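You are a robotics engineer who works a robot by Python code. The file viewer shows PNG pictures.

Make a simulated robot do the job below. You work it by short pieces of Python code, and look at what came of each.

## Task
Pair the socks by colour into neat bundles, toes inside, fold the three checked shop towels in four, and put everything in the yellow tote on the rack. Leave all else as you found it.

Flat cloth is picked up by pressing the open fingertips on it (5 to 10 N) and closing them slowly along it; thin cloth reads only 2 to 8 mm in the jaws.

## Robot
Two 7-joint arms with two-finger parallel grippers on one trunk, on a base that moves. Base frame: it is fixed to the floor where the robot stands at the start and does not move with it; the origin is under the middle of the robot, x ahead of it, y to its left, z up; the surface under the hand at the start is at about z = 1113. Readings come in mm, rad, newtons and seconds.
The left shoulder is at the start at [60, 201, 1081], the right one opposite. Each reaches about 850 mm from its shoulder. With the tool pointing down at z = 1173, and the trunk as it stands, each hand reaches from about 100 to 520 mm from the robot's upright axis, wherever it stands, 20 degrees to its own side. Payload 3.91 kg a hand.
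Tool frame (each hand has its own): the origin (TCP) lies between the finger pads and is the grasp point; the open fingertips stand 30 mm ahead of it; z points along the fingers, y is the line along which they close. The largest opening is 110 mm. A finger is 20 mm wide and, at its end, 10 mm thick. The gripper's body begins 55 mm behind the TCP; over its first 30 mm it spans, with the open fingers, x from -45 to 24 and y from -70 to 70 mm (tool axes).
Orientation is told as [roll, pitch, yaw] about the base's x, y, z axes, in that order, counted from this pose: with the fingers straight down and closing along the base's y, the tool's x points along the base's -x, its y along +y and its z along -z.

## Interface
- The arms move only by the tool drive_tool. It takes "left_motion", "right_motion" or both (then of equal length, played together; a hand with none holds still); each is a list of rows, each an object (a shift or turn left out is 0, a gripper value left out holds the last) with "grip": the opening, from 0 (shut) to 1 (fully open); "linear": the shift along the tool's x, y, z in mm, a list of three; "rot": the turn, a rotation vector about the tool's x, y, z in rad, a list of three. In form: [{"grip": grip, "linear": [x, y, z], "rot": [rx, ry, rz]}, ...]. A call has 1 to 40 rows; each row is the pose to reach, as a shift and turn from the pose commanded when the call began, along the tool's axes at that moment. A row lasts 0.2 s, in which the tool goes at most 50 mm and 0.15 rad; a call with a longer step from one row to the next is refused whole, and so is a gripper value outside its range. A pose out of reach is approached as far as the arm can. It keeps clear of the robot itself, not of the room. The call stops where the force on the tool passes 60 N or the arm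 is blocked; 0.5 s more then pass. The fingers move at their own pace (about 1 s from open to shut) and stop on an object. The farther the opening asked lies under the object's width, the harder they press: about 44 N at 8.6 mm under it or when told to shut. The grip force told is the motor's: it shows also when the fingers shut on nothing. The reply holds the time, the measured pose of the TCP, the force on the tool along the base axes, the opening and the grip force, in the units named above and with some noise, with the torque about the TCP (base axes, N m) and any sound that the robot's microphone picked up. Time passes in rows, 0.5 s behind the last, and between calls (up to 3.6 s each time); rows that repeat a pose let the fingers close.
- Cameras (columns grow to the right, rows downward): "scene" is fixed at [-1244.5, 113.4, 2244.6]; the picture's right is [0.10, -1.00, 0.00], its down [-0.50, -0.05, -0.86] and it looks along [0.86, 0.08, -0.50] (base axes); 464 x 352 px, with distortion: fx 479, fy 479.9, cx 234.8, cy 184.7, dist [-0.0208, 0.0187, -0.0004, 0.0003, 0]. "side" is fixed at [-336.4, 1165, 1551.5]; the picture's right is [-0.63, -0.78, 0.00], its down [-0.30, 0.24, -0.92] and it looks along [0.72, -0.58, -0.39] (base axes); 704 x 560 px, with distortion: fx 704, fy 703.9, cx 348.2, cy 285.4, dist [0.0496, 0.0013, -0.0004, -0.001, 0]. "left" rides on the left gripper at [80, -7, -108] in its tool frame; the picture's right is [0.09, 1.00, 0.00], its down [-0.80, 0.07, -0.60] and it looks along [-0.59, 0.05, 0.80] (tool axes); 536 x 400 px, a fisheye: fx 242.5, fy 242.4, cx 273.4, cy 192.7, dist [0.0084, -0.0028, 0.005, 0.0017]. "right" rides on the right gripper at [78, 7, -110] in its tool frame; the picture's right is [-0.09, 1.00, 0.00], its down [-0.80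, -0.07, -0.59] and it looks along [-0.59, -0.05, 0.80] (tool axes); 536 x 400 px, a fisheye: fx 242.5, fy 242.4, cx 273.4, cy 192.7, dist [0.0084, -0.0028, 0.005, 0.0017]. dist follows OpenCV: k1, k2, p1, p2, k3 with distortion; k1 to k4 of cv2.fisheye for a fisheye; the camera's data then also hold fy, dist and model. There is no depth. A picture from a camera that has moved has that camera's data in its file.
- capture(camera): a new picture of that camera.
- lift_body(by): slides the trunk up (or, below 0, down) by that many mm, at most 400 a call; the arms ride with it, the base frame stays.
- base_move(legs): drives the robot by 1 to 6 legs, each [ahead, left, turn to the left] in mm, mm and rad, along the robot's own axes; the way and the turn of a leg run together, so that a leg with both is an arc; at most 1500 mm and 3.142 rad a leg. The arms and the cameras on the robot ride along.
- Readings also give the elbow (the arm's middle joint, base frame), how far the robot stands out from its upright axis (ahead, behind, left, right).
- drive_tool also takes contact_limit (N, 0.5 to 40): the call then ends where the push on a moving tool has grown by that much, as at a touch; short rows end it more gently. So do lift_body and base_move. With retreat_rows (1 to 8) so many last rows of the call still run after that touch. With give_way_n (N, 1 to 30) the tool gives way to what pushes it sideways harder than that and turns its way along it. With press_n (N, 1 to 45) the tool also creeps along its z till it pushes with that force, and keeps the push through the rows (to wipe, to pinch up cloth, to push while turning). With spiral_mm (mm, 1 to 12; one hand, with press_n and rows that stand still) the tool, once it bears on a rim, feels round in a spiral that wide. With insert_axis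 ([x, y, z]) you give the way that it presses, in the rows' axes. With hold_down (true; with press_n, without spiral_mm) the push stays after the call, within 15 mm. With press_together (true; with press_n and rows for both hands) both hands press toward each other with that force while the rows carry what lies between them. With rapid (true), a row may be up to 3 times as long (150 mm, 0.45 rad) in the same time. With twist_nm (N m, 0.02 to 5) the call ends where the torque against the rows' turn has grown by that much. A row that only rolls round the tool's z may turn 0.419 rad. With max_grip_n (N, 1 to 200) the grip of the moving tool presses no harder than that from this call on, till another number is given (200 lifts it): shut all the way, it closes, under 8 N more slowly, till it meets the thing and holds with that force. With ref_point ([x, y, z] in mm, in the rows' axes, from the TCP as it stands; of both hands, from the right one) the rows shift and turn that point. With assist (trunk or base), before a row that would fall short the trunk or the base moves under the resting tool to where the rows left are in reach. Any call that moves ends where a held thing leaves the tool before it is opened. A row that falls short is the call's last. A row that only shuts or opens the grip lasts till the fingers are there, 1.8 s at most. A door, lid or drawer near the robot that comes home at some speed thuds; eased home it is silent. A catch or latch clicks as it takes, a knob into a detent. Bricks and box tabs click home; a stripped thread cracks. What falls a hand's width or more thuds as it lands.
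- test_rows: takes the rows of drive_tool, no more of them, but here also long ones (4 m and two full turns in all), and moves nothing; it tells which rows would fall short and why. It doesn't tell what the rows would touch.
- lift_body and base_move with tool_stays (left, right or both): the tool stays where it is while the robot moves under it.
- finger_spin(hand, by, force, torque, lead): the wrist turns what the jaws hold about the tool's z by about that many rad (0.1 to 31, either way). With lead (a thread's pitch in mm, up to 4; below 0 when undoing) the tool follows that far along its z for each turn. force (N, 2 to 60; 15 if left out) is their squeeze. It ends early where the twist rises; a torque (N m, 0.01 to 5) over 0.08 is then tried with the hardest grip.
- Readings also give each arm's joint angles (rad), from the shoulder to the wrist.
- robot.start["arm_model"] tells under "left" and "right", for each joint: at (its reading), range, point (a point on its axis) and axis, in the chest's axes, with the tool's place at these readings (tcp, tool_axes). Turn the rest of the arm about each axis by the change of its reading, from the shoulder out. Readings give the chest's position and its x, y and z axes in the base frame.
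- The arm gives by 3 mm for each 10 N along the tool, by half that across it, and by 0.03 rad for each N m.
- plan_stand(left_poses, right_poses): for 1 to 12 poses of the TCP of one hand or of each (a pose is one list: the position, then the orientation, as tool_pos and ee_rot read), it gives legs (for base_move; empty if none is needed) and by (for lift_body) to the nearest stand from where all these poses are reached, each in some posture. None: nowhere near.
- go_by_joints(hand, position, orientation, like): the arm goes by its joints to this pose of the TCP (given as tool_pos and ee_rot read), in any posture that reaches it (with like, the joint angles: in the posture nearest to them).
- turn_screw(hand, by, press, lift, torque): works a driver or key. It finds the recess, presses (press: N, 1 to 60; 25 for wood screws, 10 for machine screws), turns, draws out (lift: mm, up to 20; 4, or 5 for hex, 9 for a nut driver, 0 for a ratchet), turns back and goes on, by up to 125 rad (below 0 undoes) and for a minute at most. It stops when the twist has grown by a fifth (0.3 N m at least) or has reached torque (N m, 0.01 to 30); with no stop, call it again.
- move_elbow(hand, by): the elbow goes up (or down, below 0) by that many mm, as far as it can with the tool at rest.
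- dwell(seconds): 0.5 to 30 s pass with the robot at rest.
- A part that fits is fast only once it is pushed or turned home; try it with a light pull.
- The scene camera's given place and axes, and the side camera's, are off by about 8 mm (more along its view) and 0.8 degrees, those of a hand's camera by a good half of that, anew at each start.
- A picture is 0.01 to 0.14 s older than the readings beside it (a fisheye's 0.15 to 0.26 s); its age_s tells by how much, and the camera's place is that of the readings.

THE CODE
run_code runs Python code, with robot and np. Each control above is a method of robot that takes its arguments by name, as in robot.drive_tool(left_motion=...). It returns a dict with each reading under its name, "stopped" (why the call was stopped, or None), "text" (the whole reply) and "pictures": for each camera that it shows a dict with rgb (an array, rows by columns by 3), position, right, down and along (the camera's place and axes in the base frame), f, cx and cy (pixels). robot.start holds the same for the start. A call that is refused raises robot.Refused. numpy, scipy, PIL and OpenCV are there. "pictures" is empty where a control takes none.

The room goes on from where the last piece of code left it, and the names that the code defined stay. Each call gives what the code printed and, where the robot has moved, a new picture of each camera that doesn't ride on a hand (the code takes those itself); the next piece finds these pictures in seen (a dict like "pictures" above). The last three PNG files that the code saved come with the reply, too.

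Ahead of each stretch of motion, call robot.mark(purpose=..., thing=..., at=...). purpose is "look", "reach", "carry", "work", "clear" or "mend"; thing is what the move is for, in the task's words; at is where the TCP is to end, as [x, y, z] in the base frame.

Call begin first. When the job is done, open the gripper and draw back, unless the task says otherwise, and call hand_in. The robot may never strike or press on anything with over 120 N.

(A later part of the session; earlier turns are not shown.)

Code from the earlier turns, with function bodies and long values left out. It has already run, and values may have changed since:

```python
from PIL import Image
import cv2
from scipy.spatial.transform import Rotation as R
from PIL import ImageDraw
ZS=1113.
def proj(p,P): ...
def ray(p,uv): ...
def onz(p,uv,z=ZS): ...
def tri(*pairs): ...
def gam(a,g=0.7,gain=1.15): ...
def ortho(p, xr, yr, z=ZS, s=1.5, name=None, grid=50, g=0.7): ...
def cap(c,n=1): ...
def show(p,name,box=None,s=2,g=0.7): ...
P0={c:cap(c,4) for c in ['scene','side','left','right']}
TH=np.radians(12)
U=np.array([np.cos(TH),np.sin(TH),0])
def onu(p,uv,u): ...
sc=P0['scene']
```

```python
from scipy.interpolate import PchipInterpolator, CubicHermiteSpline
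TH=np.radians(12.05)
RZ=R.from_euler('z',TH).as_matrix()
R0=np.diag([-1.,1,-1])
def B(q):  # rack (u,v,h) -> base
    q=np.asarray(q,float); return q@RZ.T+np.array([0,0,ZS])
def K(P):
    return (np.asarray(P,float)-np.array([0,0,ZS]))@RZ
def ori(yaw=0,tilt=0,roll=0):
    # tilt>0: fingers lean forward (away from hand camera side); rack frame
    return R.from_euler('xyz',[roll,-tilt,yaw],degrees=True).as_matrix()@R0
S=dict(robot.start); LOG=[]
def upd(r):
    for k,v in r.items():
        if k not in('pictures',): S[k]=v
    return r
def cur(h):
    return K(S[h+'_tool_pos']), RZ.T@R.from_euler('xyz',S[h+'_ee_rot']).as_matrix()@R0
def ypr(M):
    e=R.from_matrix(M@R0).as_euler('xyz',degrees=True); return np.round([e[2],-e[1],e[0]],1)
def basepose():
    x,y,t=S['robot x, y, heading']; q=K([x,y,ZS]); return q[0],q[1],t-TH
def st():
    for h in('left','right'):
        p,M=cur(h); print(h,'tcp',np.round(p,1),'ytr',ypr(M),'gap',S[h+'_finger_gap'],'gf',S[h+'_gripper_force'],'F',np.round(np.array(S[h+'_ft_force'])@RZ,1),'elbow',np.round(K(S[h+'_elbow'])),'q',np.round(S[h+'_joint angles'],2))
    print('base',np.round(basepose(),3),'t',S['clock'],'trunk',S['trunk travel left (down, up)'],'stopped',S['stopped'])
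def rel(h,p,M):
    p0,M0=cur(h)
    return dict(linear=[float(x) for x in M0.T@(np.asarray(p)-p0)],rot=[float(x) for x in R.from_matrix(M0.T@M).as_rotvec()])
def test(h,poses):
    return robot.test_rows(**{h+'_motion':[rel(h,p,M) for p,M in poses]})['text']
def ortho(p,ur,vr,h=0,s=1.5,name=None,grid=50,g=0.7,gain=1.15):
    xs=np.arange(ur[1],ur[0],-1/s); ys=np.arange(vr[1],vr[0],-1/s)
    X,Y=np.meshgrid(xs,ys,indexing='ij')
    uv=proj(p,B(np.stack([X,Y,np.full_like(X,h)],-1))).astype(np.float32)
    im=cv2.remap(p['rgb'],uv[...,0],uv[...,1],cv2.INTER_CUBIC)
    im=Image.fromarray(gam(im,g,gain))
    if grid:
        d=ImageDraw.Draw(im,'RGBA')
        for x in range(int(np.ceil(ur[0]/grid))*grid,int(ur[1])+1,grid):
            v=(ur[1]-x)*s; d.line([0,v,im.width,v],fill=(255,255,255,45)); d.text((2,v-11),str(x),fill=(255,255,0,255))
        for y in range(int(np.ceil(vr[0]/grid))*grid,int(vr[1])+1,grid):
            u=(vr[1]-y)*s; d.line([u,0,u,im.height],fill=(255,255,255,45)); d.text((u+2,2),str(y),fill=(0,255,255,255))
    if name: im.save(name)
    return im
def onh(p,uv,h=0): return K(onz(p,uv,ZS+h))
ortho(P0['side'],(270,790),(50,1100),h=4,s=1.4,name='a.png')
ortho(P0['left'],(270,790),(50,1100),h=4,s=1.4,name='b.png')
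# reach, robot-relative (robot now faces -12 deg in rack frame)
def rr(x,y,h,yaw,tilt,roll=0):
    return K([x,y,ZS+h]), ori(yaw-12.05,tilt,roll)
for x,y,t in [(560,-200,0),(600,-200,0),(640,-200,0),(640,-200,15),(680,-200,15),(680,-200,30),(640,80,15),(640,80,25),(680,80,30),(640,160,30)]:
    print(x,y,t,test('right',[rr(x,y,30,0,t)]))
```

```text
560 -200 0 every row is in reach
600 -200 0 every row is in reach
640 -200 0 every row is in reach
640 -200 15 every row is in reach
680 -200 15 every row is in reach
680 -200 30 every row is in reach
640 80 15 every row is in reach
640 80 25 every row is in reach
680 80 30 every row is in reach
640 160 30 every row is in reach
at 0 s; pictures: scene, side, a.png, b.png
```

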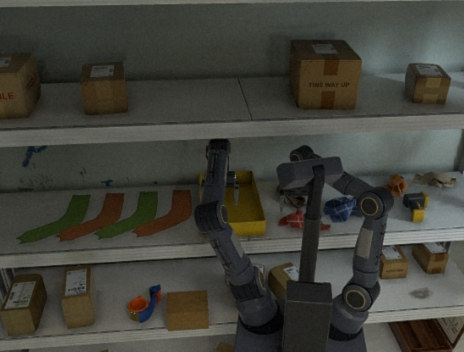

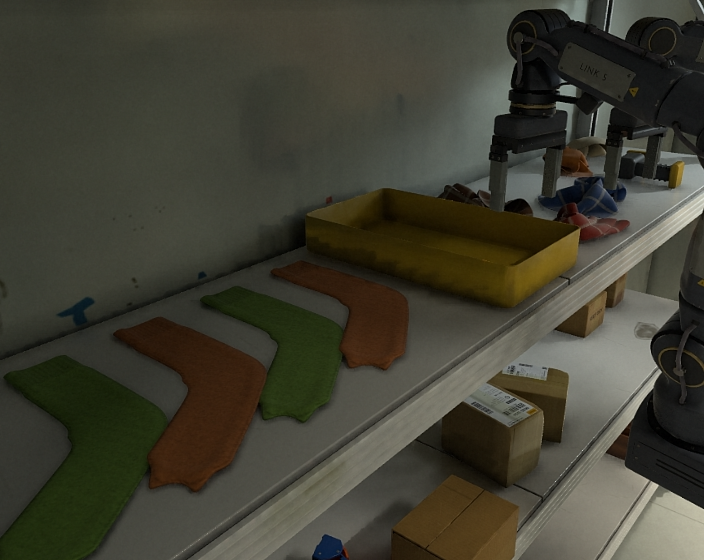

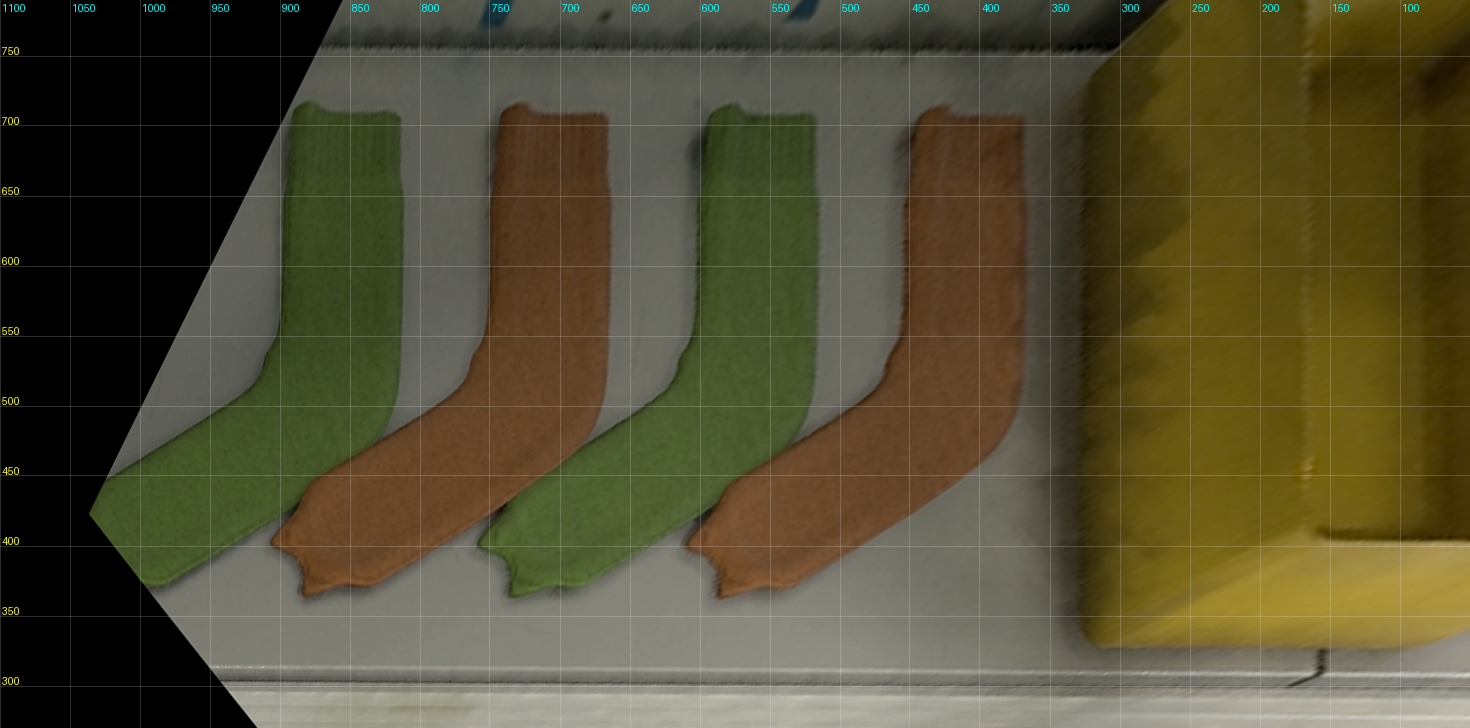

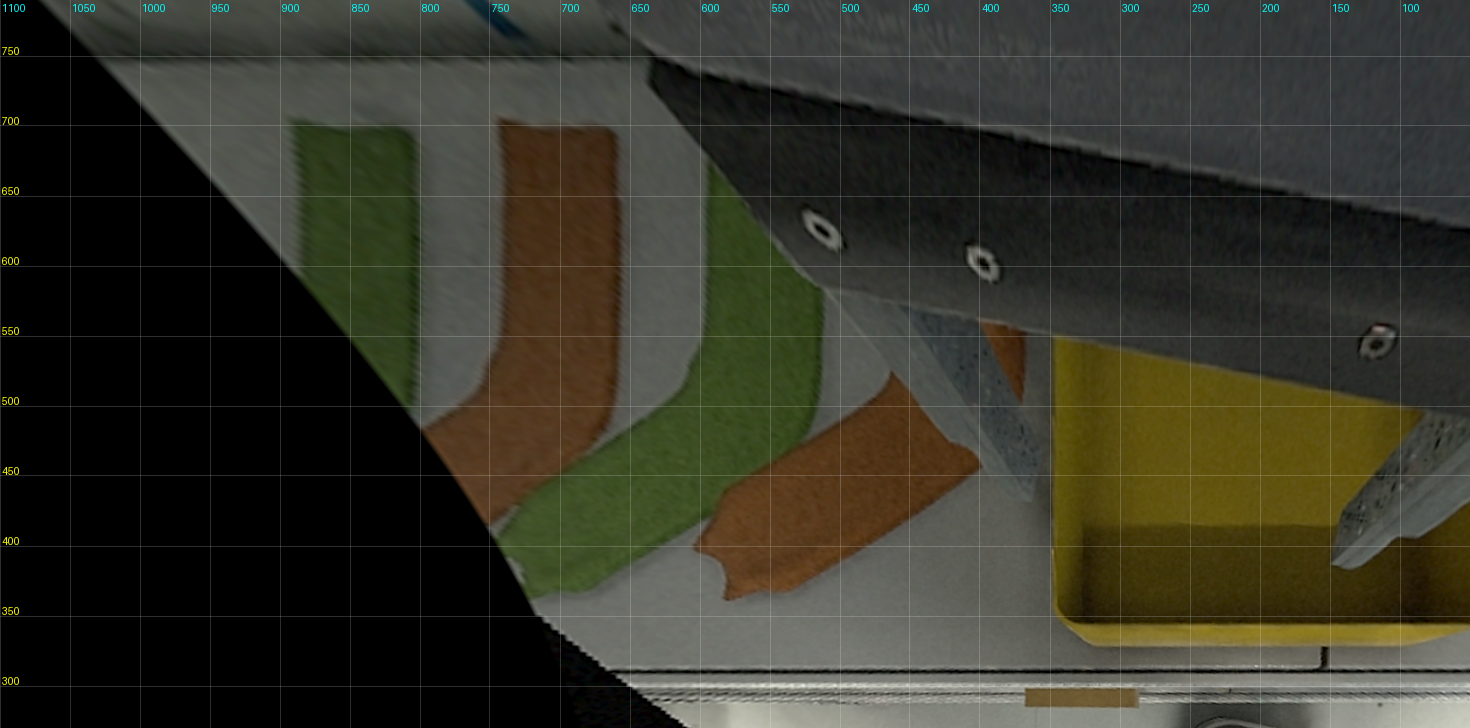

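```python
def mark(purpose,thing,at): robot.mark(purpose=purpose,thing=thing,at=[float(x) for x in B(at)])
mark('reach','green sock',(416,697,36))
r=upd(robot.base_move(legs=[[-30,200,0.2063],[22,515,0]]))
print(r['text']); st()
P1={c:cap(c,2) for c in ['left','right']}
ortho(P1['left'],(270,790),(350,1250),h=4,s=1.4,name='a.png')
ortho(P1['right'],(270,790),(350,1250),h=4,s=1.4,name='b.png')
```

```text
clock: 4.2
left_tool_pos: [97.8, 1072.0, 1288.4]
left_ee_rot: [0.0, 0.003, 0.206]
left_ft_force: [-0.2, -0.5, -0.3]
left_wrist_torque: [0.07, -0.03, 0.01]
left_finger_gap: 110.0
left_gripper_force: 0.0
left_joint angles: [0.031, -0.157, 0.106, 1.412, -0.351, 1.895, -0.037]
left_elbow: [-190.0, 1000.0, 1395.0]
right_tool_pos: [163.2, 782.0, 1269.2]
right_ee_rot: [0.0, 0.004, 0.206]
right_ft_force: [0.0, 0.0, 0.1]
right_wrist_torque: [0.0, -0.01, 0.01]
right_finger_gap: 110.0
right_gripper_force: 0.0
right_joint angles: [-1.072, 0.36, -0.166, 1.297, -0.155, 1.768, 0.902]
right_elbow: [25.0, 508.0, 1414.0]
trunk travel left (down, up): [-525.0, 65.0]
robot x, y, heading: [-132.3, 687.0, 0.205]
stands out: [360.0, 290.0, 400.0, 300.0]
chest position: [-131.6, 691.4, 1080.8]
chest axes: [[0.9787, 0.2053, -0.0008], [-0.2053, 0.9787, -0.0002], [0.0008, 0.0004, 1.0]]
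left tcp [ 319.4 1028.   175.4] ytr [-0.2 -0.2  0. ] gap 110.0 gf 0.0 F [-0.3 -0.4 -0.3] elbow [  23. 1018.  282.] q [ 0.03 -0.16  0.11  1.41 -0.35  1.9  -0.04]
right tcp [322.9 730.7 156.2] ytr [-0.2 -0.2  0. ] gap 110.0 gf 0.0 F [0.  0.  0.1] elbow [131. 492. 301.] q [-1.07  0.36 -0.17  1.3  -0.16  1.77  0.9 ]
base [ 1.40370e+01  6.99482e+02 -5.00000e-03] t 4.2 trunk [-525.0, 65.0] stopped None
at 4 s; pictures: scene, side, a.png, b.png
```

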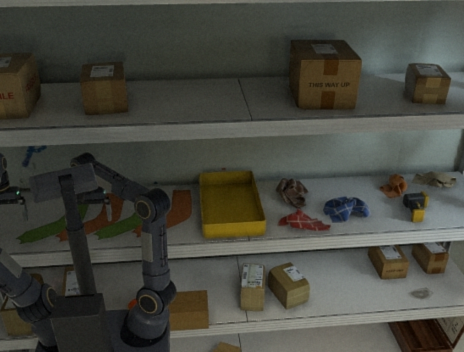

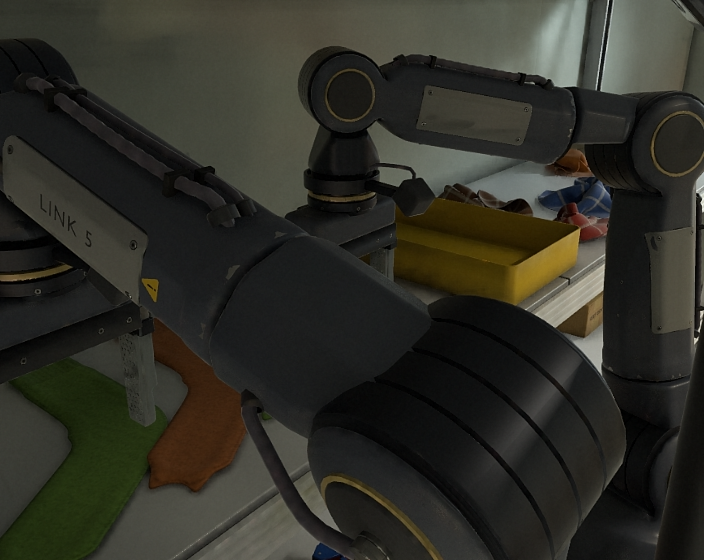

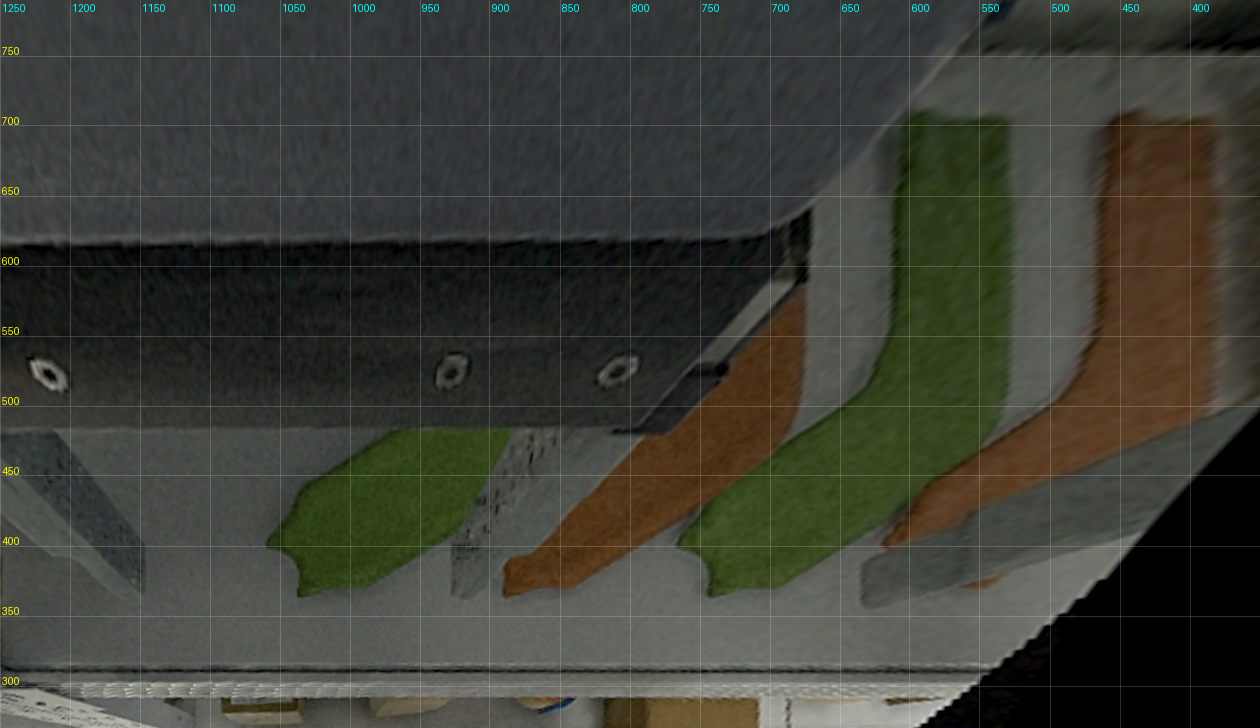

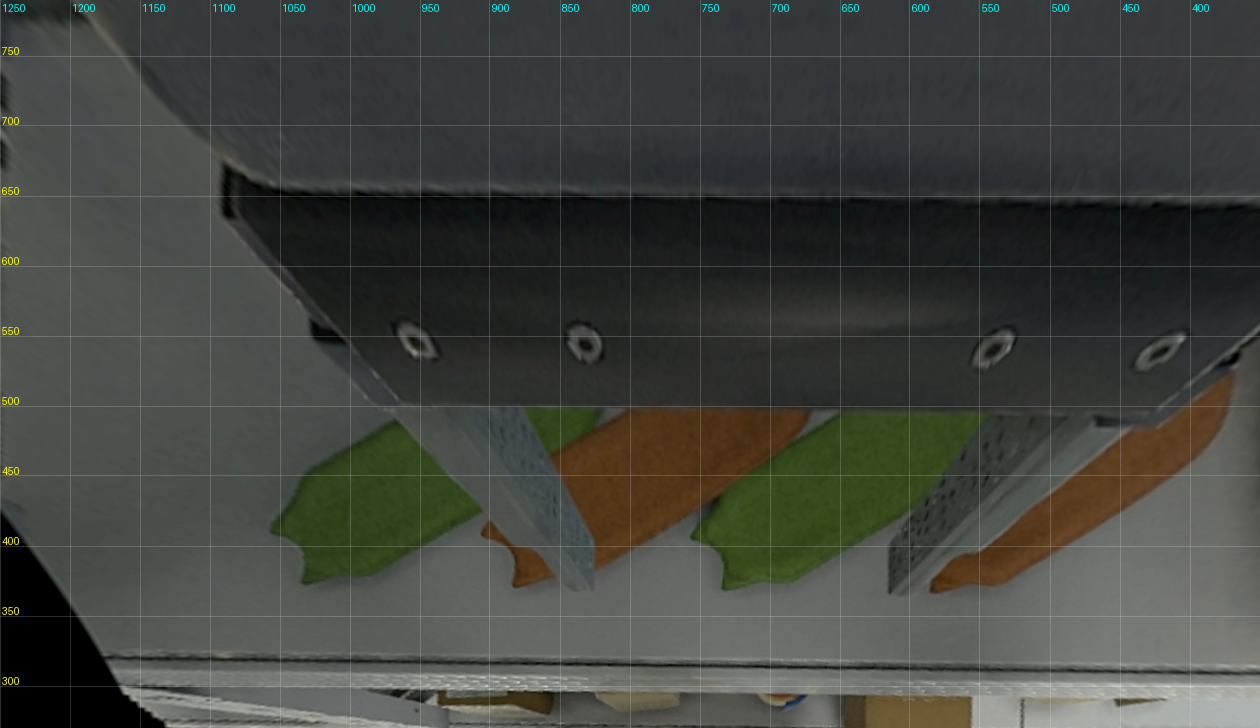

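```python
GRIP={'left':1.0,'right':1.0}
def T(u,v,h,yaw=0,tilt=0,roll=0,g=None):
    """waypoint by fingertip centre; g = opening in mm"""
    M=ori(yaw,tilt,roll); return (np.array([u,v,h],float)-30*M[:,2],M,None if g is None else g/110.)
def tip(h):
    p,M=cur(h); return p+30*M[:,2]
def plan(W,step=40,rstep=0.125,n=None,hold=0):
    hs=list(W); D={}
    for h in hs:
        p0,M0=cur(h); P=[p0];Q=[np.zeros(3)];G=[GRIP[h]]
        for p,M,g in W[h]:
            P.append(p); q=R.from_matrix(M0.T@M).as_rotvec()
            a=np.linalg.norm(q)
            if a>1e-6:
                q2=q*(a-2*np.pi)/a
                if np.linalg.norm(q2-Q[-1])<np.linalg.norm(q-Q[-1]): q=q2
            Q.append(q); G.append(G[-1] if g is None else g)
        P,Q,G=map(np.array,(P,Q,G))
        d=np.maximum.reduce([np.linalg.norm(np.diff(P,axis=0),axis=1)/step,np.linalg.norm(np.diff(Q,axis=0),axis=1)/rstep,np.abs(np.diff(G))/0.22])+0.05
        D[h]=[P,Q,G,d,p0,M0]
    if len(hs)==2 and len(D[hs[0]][3])==len(D[hs[1]][3]):
        d=np.maximum(D[hs[0]][3],D[hs[1]][3]); D[hs[0]][3]=D[hs[1]][3]=d
    N=n or int(np.ceil(max(D[h][3].sum() for h in hs)*1.1+1.5))
    while True:
        w=np.minimum(1,np.minimum(np.arange(N)+0.7,N-np.arange(N)-0.4)/2.2); s=np.cumsum(w)/w.sum()
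        out={};ok=True;absp={}
        for h in hs:
            P,Q,G,d,p0,M0=D[h]; t=np.r_[0,np.cumsum(d)]/d.sum()
            Ps=PchipInterpolator(t,P)(s);Qs=PchipInterpolator(t,Q)(s);Gs=np.interp(s,t,G)
            if np.linalg.norm(np.diff(np.vstack([P[0],Ps]),axis=0),axis=1).max()>48: ok=False
            Rs=R.from_rotvec(np.vstack([np.zeros(3),Qs]))
            if (Rs[:-1].inv()*Rs[1:]).magnitude().max()>0.146: ok=False
            rows=[dict(linear=[float(x) for x in M0.T@(p-p0)],rot=[float(x) for x in R.from_rotvec(q).as_rotvec()],grip=float(np.clip(g,0,1))) for p,q,g in zip(Ps,Qs,Gs)]
            out[h+'_motion']=rows+[rows[-1]]*hold
            absp[h]=[(p,M0@R.from_rotvec(q).as_matrix()) for p,q in zip(Ps,Qs)]
        if ok: break
        N+=1
    for h in hs:
        for p,M in absp[h]:
            w=p-205*M[:,2]
            if w[2]+ZS>1497 and w[0]>230: print('WARN wrist high',h,np.round(w))
            if max((p+M@np.array([x,y,z]))[0] for x in(-45,24) for y in(-72,72) for z in(-55,-120))>752: print('WARN wall',h,np.round(p))
    return out
def go(L=None,Rr=None,step=40,rstep=0.125,n=None,hold=0,dry=False,check=True,quiet=False,**kw):
    W={}
    if L: W['left']=L
    if Rr: W['right']=Rr
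    rows=plan(W,step,rstep,n,hold)
    if check or dry:
        t=robot.test_rows(**rows)['text']
        if dry: print(len(list(rows.values())[0]),'rows:',t); return
        if 'every row is in reach' not in t or 'short' in t: print('NOT RUN:',t); raise RuntimeError('reach')
    r=upd(robot.drive_tool(**rows,**kw))
    for h in W: GRIP[h]=rows[h+'_motion'][-1]['grip']
    LOG.append(r['text'])
    if r['stopped']: print('STOPPED',r['stopped'])
    for ln in r['text'].split('\n'):
        if any(k in ln.lower() for k in('sound','heard','thud','short')): print(ln)
    if not quiet: st()
    return r
Lw=[T(400,800,90,-35,0,g=60),T(416,699,18,-56.5,0,g=44)]
Rw=[T(600,580,75,0,25,g=60),T(652,561,22,0,30,g=44)]
go(Lw,Rw,dry=True)
print(test('right',[T(652,856,15,0,30)[:2]]),test('right',[T(652,720,110,0,30)[:2],T(652,830,70,0,30)[:2]]),test('left',[T(416,994,15,-56.5,0)[:2]]))
mark('reach','green sock',Lw[-1][0])
go(Lw,Rw)
def both(n=2,s=1.8,name='a.png'):
    P={c:cap(c,n) for c in('left','right')}
    a=np.hstack([gam(P[c]['rgb']) for c in('left','right')])
    im=Image.fromarray(a); im.resize((int(im.width*s),int(im.height*s)),Image.LANCZOS).save(name); return P
P2=both()
ortho(P2['left'],(270,790),(350,1000),h=5,s=1.4,name='b.png');ortho(P2['right'],(270,790),(350,1000),h=5,s=1.4,name='c.png')
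```

```text
14 rows: every row is in reach
every row is in reach every row is in reach every row is in reach
left tcp [415.1 699.3  48.6] ytr [-56.7   0.3  -0. ] gap 44.2 gf 0.1 F [-0.2  0.2 -0.3] elbow [225. 950. 268.] q [-0.38  0.5   0.48  1.45 -0.45  1.52 -0.06]
right tcp [636.1 560.7  48.8] ytr [-0.1 29.9  0.1] gap 43.7 gf 0.0 F [-0.2 -0.1 -0.2] elbow [232. 483. 266.] q [-0.49  0.56 -0.3   1.24 -0.34  0.94  0.32]
base [ 1.40930e+01  6.99266e+02 -3.00000e-03] t 8.9 trunk [-525.0, 65.0] stopped None
at 9 s; pictures: scene, side, a.png, b.png, c.png
```

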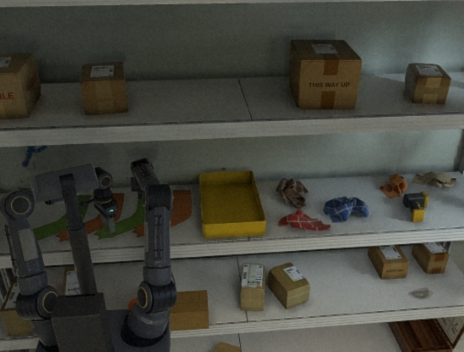

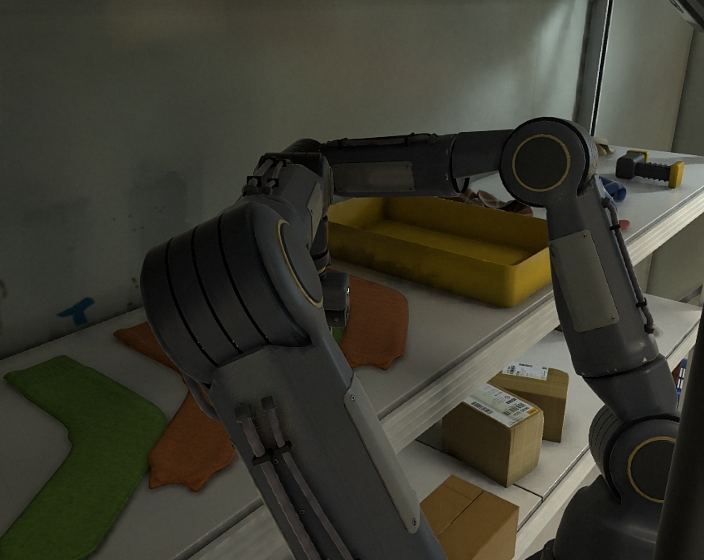

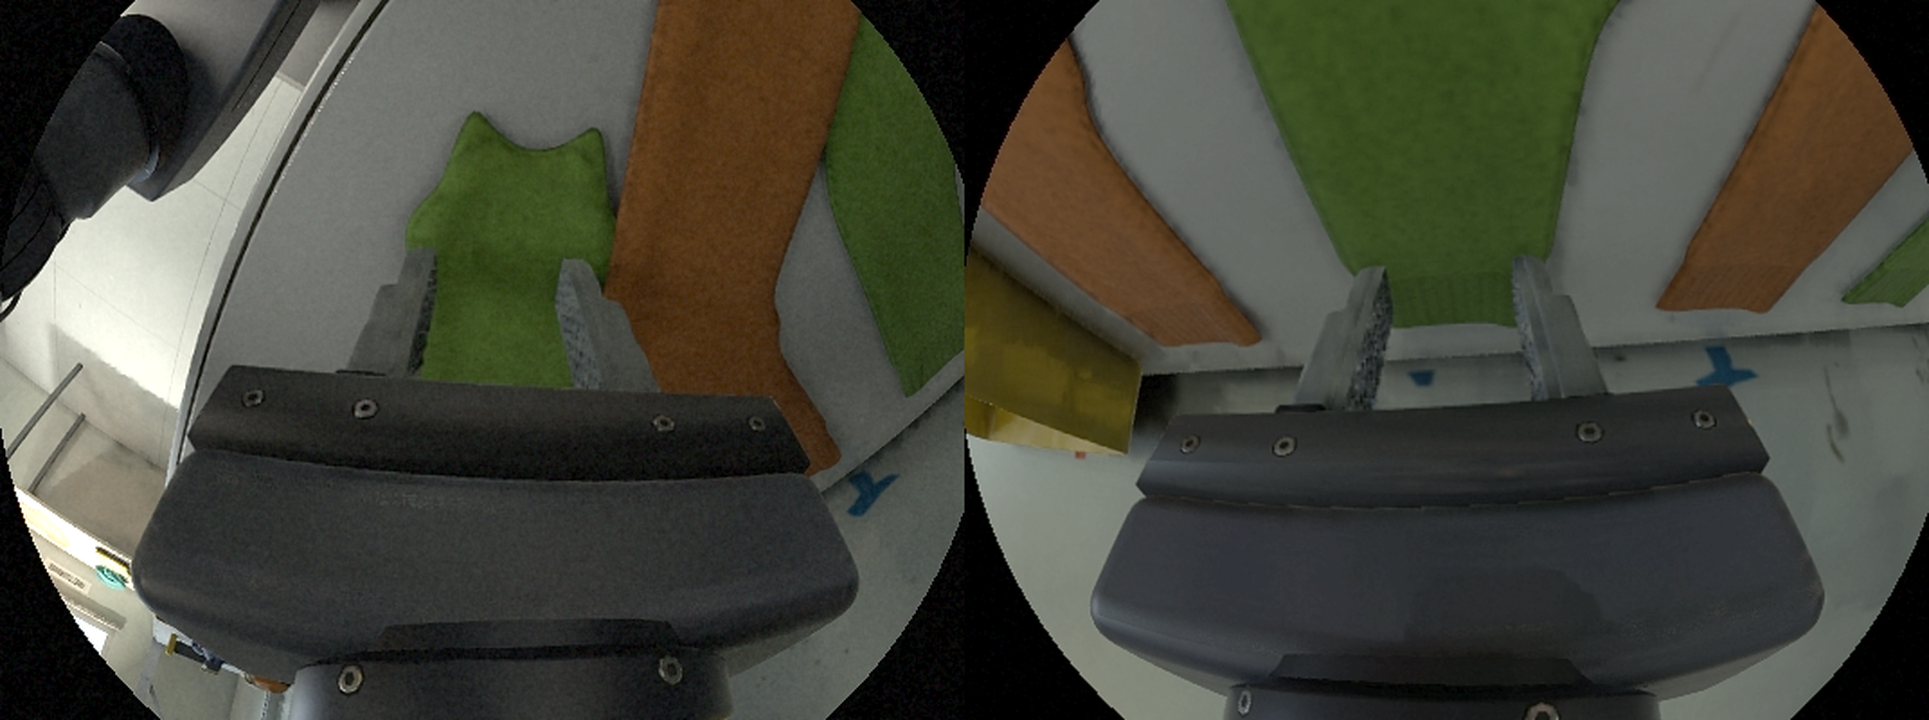

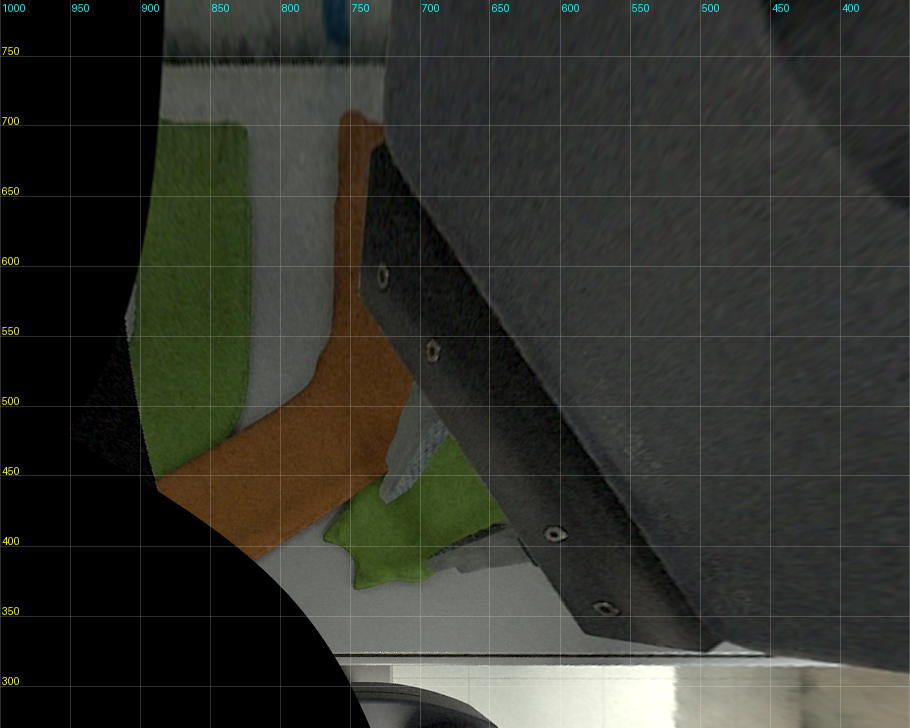

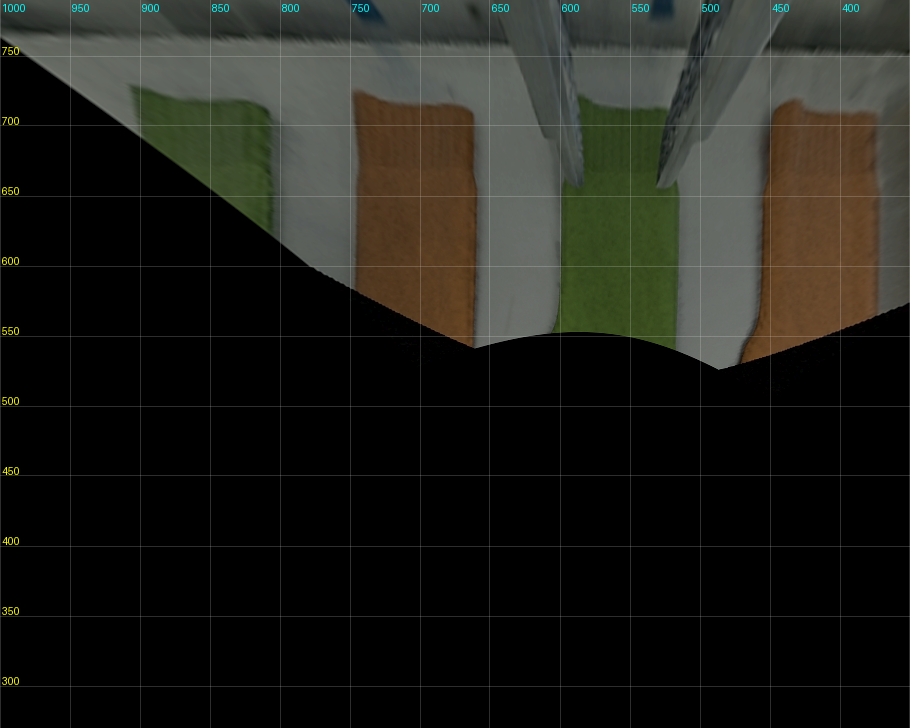

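```python
def pinch(hands,down=8,press=7,nwait=5,nclose=8,g_end=0,shift=None,**kw):
    rows={}
    for h in hands:
        p0,M0=cur(h); dn=down[h] if isinstance(down,dict) else down
        sh=np.zeros(3) if not shift or h not in shift else np.array(shift[h],float)
        d=M0.T@(np.array([0,0,-dn])+sh); g0=GRIP[h]; ge=g_end/110.
        rr_=[dict(linear=[float(x) for x in d*f],grip=g0) for f in [0.6,1]+[1]*nwait]
        rr_+=[dict(linear=[float(x) for x in d],grip=float(g0+(ge-g0)*(i+1)/nclose)) for i in range(nclose)]
        rr_+=[rr_[-1]]
        rows[h+'_motion']=rr_; GRIP[h]=ge
    r=upd(robot.drive_tool(**rows,press_n=press,**kw)); LOG.append(r['text'])
    if r['stopped']: print('STOPPED',r['stopped'])
    st(); print('tips',{h:np.round(tip(h),1) for h in hands}); return r
r=pinch(['left','right'],down=9); print(r['text'])
P3=both()
```

```text
left tcp [415.5 699.3  31.5] ytr [-56.5   0.5   0.1] gap 3.1 gf 29.2 F [1.6 0.1 5.9] elbow [227. 949. 267.] q [-0.37  0.5   0.47  1.5  -0.46  1.47 -0.05]
right tcp [642.7 561.5  32.5] ytr [-0.1 30.6 -0. ] gap 3.4 gf 44.1 F [-1.6 -0.2  8.6] elbow [239. 486. 263.] q [-0.48  0.58 -0.31  1.26 -0.34  0.89  0.32]
base [ 1.40930e+01  6.99266e+02 -3.00000e-03] t 14.7 trunk [-525.0, 65.0] stopped None
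tips {'left': array([415.7, 699.1,   1.5]), 'right': array([658. , 561.5,   6.7])}
clock: 14.7
left_tool_pos: [260.4, 770.6, 1144.5]
left_ee_rot: [0.002, -0.009, -0.775]
left_ft_force: [1.6, 0.4, 5.9]
left_mean force: [0.44, 0.28, 6.6]
left_wrist_torque: [-0.04, -0.03, -0.04]
left_finger_gap: 3.1
left_gripper_force: 29.2
left_joint angles: [-0.372, 0.503, 0.469, 1.496, -0.461, 1.466, -0.052]
left_elbow: [24.0, 976.0, 1380.0]
right_tool_pos: [511.3, 683.3, 1145.5]
right_ee_rot: [0.0, -0.534, 0.208]
right_ft_force: [-1.5, -0.5, 8.6]
right_mean force: [-0.77, -0.27, 6.74]
right_wrist_torque: [-0.01, -0.07, -0.02]
right_finger_gap: 3.4
right_gripper_force: 44.1
right_joint angles: [-0.482, 0.583, -0.307, 1.26, -0.342, 0.887, 0.323]
right_elbow: [132.0, 525.0, 1376.0]
left joints allow a turn about the tool's z of: [3.316, -3.316]
right joints allow a turn about the tool's z of: [3.316, -3.665]
trunk travel left (down, up): [-525.0, 65.0]
robot x, y, heading: [-132.2, 686.8, 0.207]
stands out: [650.0, 290.0, 320.0, 300.0]
chest position: [-131.0, 691.1, 1080.8]
chest axes: [[0.9787, 0.2054, -0.0012], [-0.2054, 0.9787, 0.0001], [0.0012, 0.0002, 1.0]]
at 15 s; pictures: scene, side, a.png
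```

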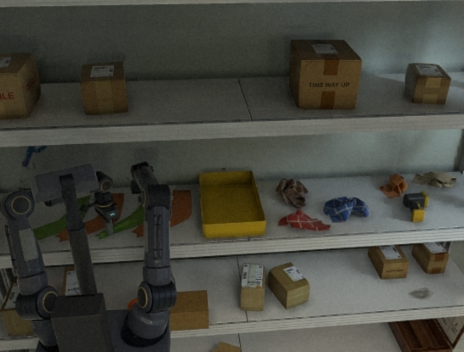

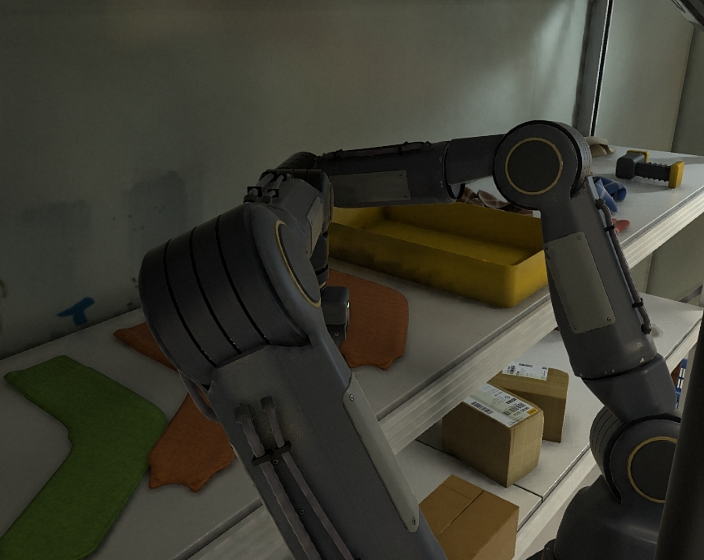

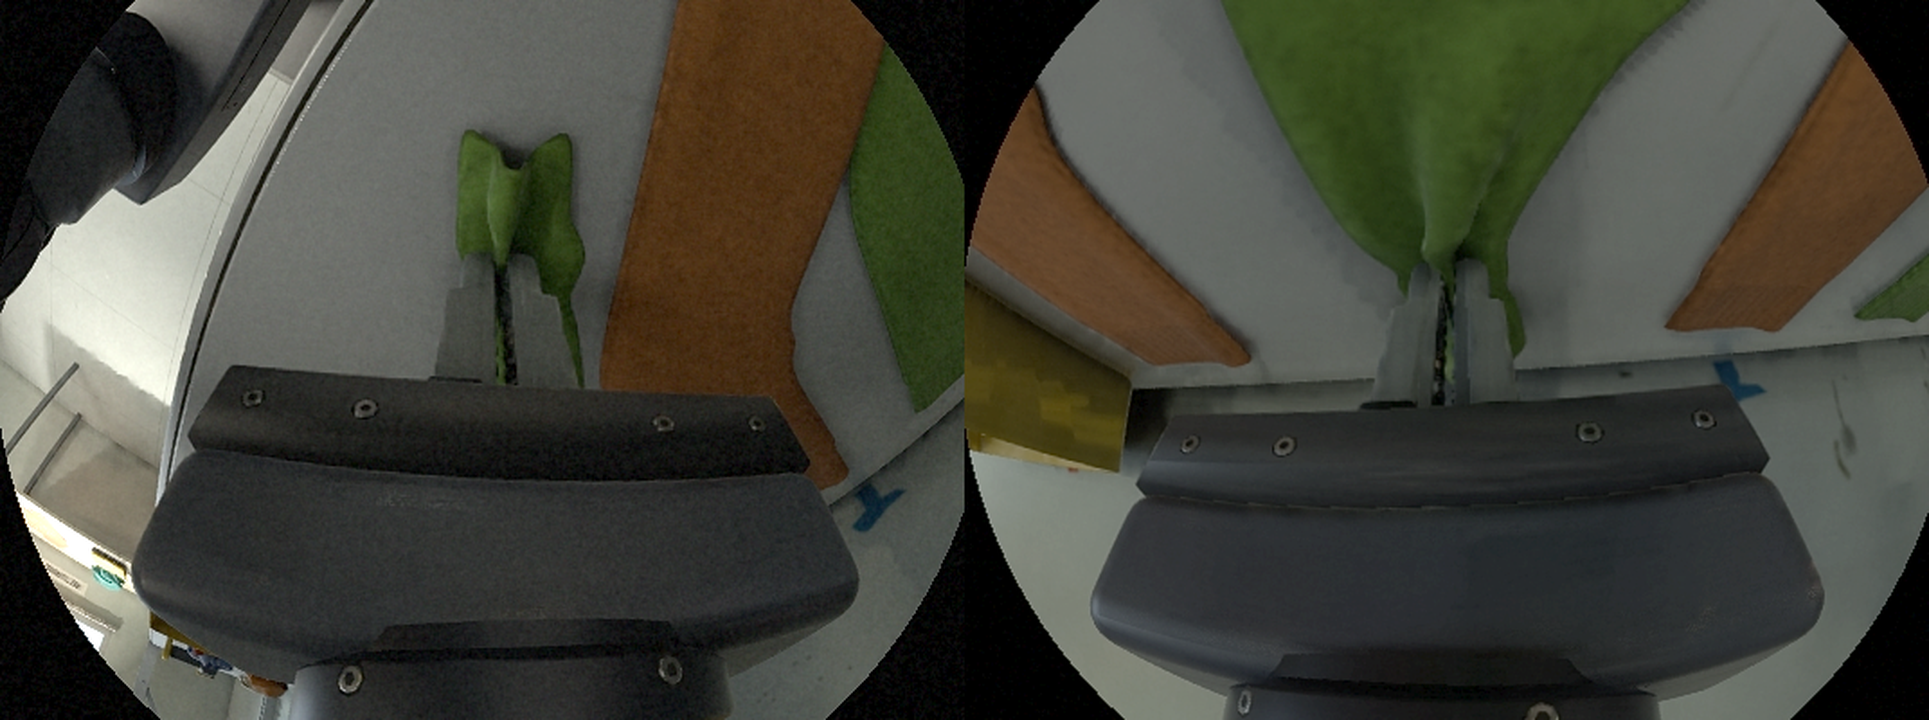

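```python
tl,tr=tip('left'),tip('right')
def off(t,d,yaw,tilt,g=None,roll=0): return T(t[0]+d[0],t[1]+d[1],t[2]+d[2],yaw,tilt,roll,g)
path=[(-8,-2,55),(-25,50,112),(-35,185,115)]
mark('carry','green sock',(416,994,40))
go([off(tl,d,-56.5,0) for d in path],[off(tr,d,0,30) for d in path],step=32)
P4=both()
```

```text
left tcp [381.7 883.3 144. ] ytr [-56.6  -0.5   0. ] gap 3.1 gf 28.4 F [ 0.2 -0.1 -0.4] elbow [ 106. 1016.  286.] q [-0.12  0.09  0.38  1.44 -0.35  1.78 -0.53]
right tcp [608.8 745.4 143.7] ytr [-0.1 29.8 -0. ] gap 3.4 gf 44.5 F [-0.5  0.4 -0.5] elbow [248. 584. 246.] q [-0.78  0.81 -0.27  0.72 -0.37  1.37  0.55]
base [ 1.40930e+01  6.99266e+02 -3.00000e-03] t 18.3 trunk [-525.0, 65.0] stopped None
at 19 s; pictures: scene, side, a.png
```

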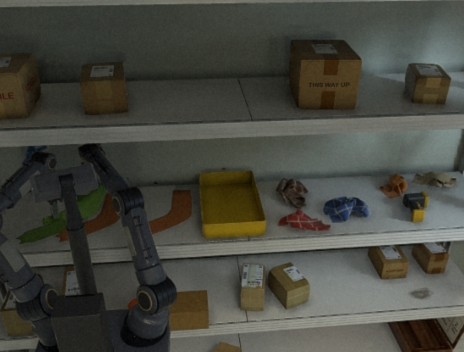

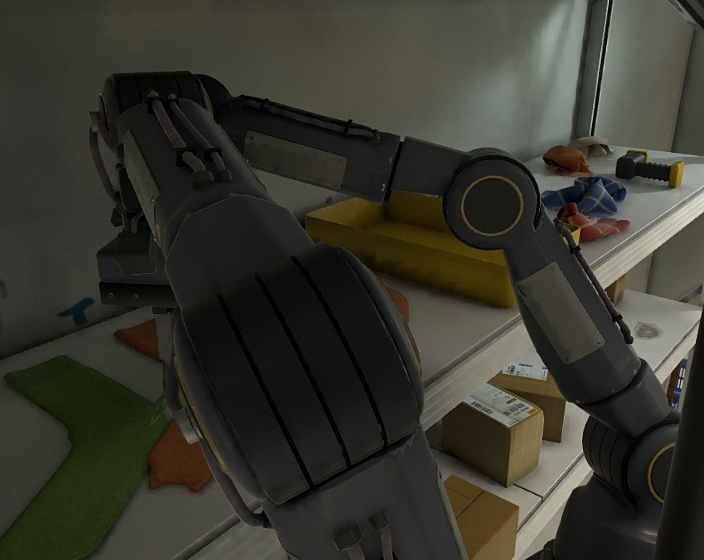

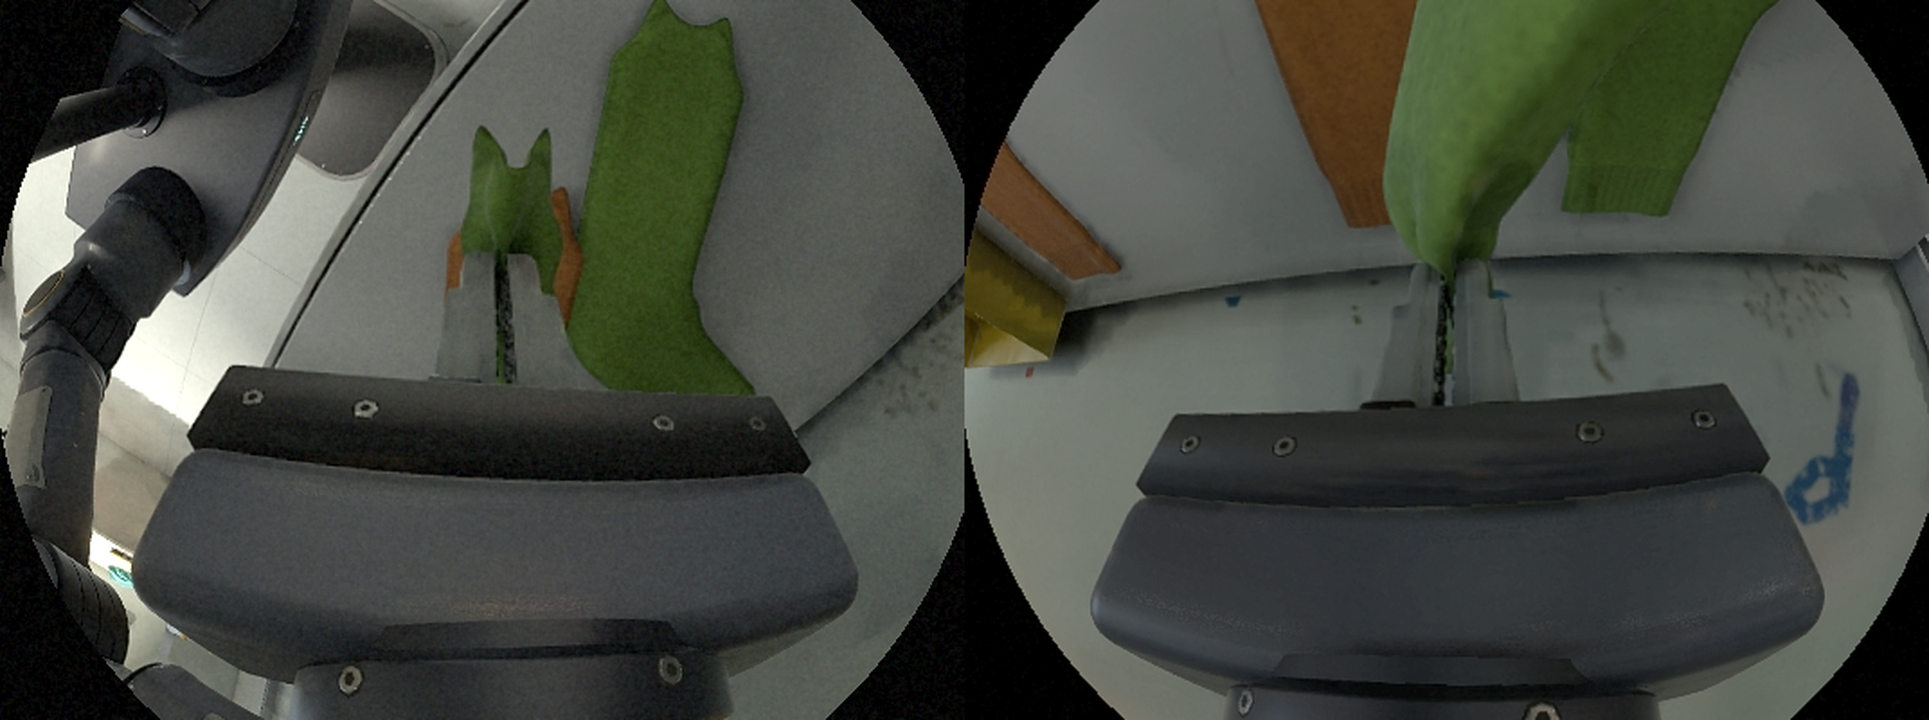

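```python
path=[(-25,240,85),(-8,282,35),(0,296,6)]
go([off(tl,d,-56.5,0) for d in path],[off(tr,d,0,30) for d in path],step=22)
P5=both()
```

```text
left tcp [414.9 995.4  37.2] ytr [-56.6  -0.   -0.1] gap 3.1 gf 29.0 F [ 0.4 -0.5  0. ] elbow [ 105. 1023.  283.] q [ 0.12  0.09  0.16  1.64 -0.37  1.44 -0.89]
right tcp [642.6 858.1  38.2] ytr [ 0.  29.8 -0.1] gap 3.4 gf 44.1 F [-0.5  0.1  0.3] elbow [296. 668. 161.] q [-0.79  1.2  -0.26  0.43 -0.36  1.34  0.67]
base [ 1.40930e+01  6.99266e+02 -3.00000e-03] t 20.9 trunk [-525.0, 65.0] stopped None
at 21 s; pictures: scene, side, a.png
```

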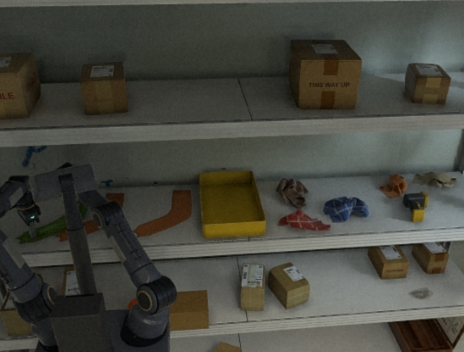

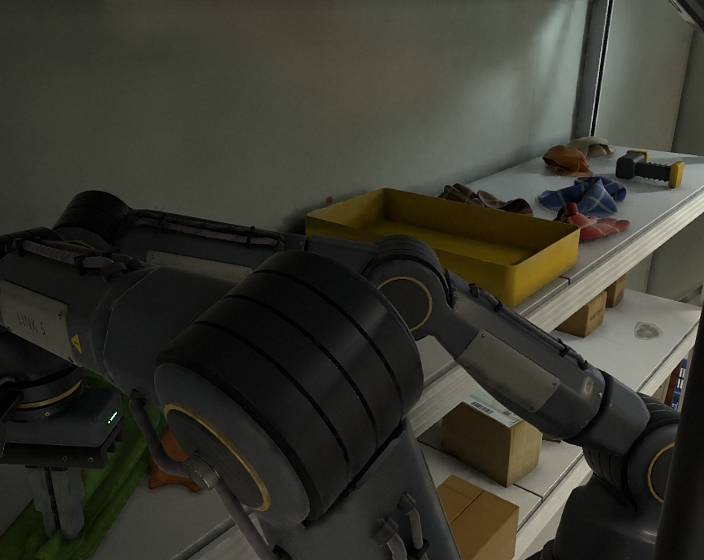

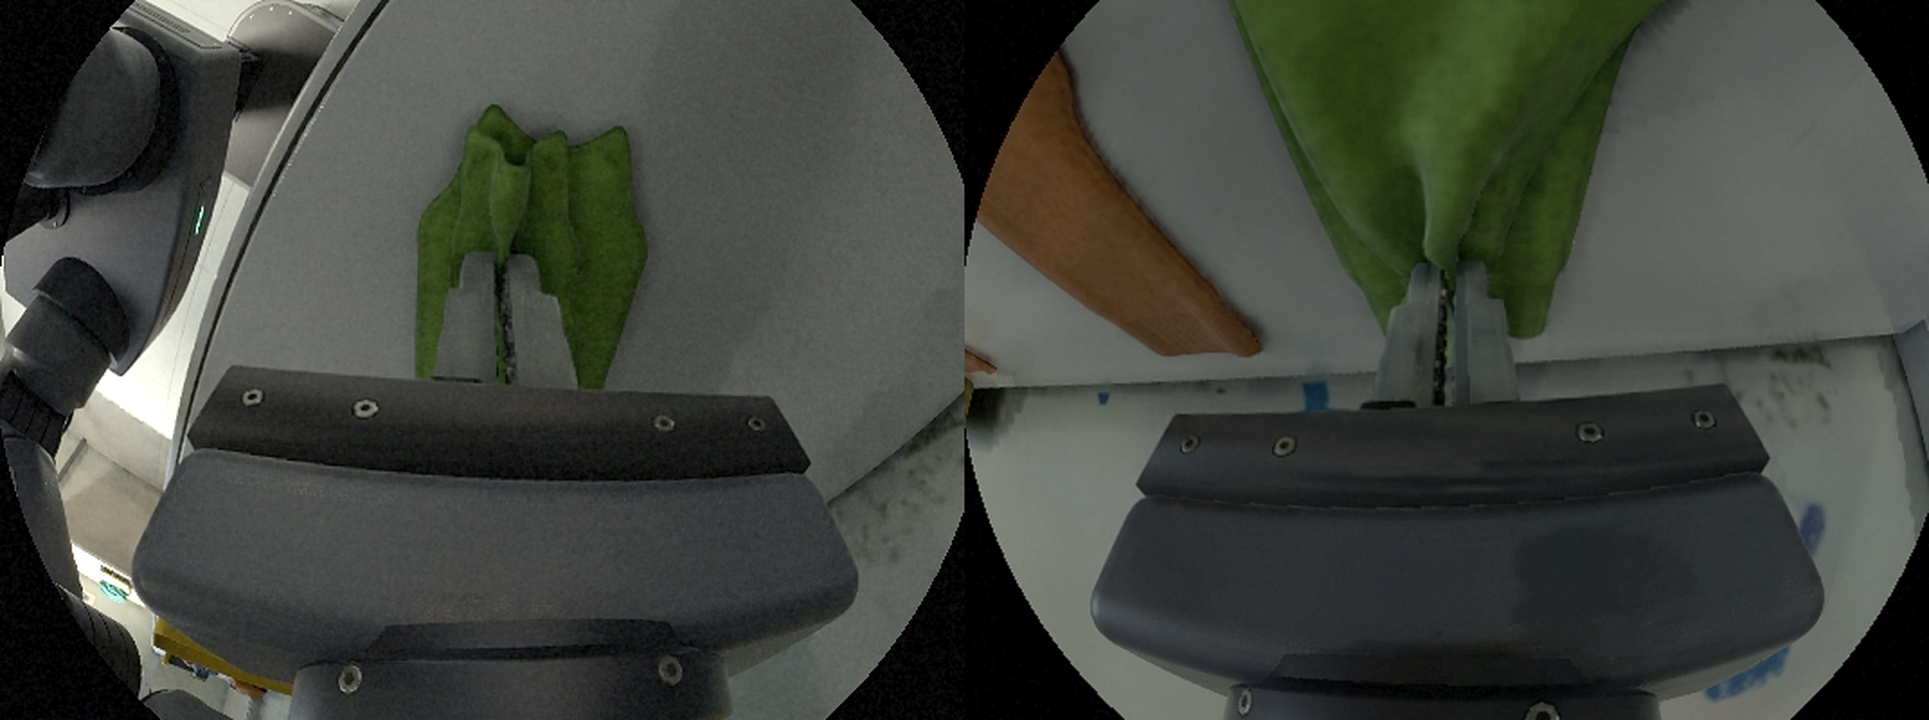

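```python
st()
go([T(421,998.5,4,-56.5,0),T(421,998.5,3.5,-56.5,0,g=46)],[T(658,858.5,9,0,30),T(658,858.5,8.5,0,30,g=46)],n=8,hold=1)
P6=both()
```

```text
left tcp [414.9 995.4  37.2] ytr [-56.6  -0.   -0.1] gap 3.1 gf 29.0 F [ 0.4 -0.5  0. ] elbow [ 105. 1023.  283.] q [ 0.12  0.09  0.16  1.64 -0.37  1.44 -0.89]
right tcp [642.6 858.1  38.2] ytr [ 0.  29.8 -0.1] gap 3.4 gf 44.1 F [-0.5  0.1  0.3] elbow [296. 668. 161.] q [-0.79  1.2  -0.26  0.43 -0.36  1.34  0.67]
base [ 1.40930e+01  6.99266e+02 -3.00000e-03] t 20.9 trunk [-525.0, 65.0] stopped None
left tcp [421.  999.   34.2] ytr [-56.2   0.2   0.1] gap 45.8 gf 0.2 F [ 0.1 -0.   0.9] elbow [ 110. 1024.  282.] q [ 0.13  0.1   0.16  1.62 -0.37  1.43 -0.9 ]
right tcp [643.2 858.6  34.9] ytr [-0.1 29.7 -0. ] gap 48.4 gf 0.0 F [-0.9  0.2  2.7] elbow [297. 669. 160.] q [-0.79  1.2  -0.26  0.43 -0.35  1.33  0.67]
base [ 1.40930e+01  6.99266e+02 -3.00000e-03] t 28.5 trunk [-525.0, 65.0] stopped None
at 28 s; pictures: scene, side, a.png
```

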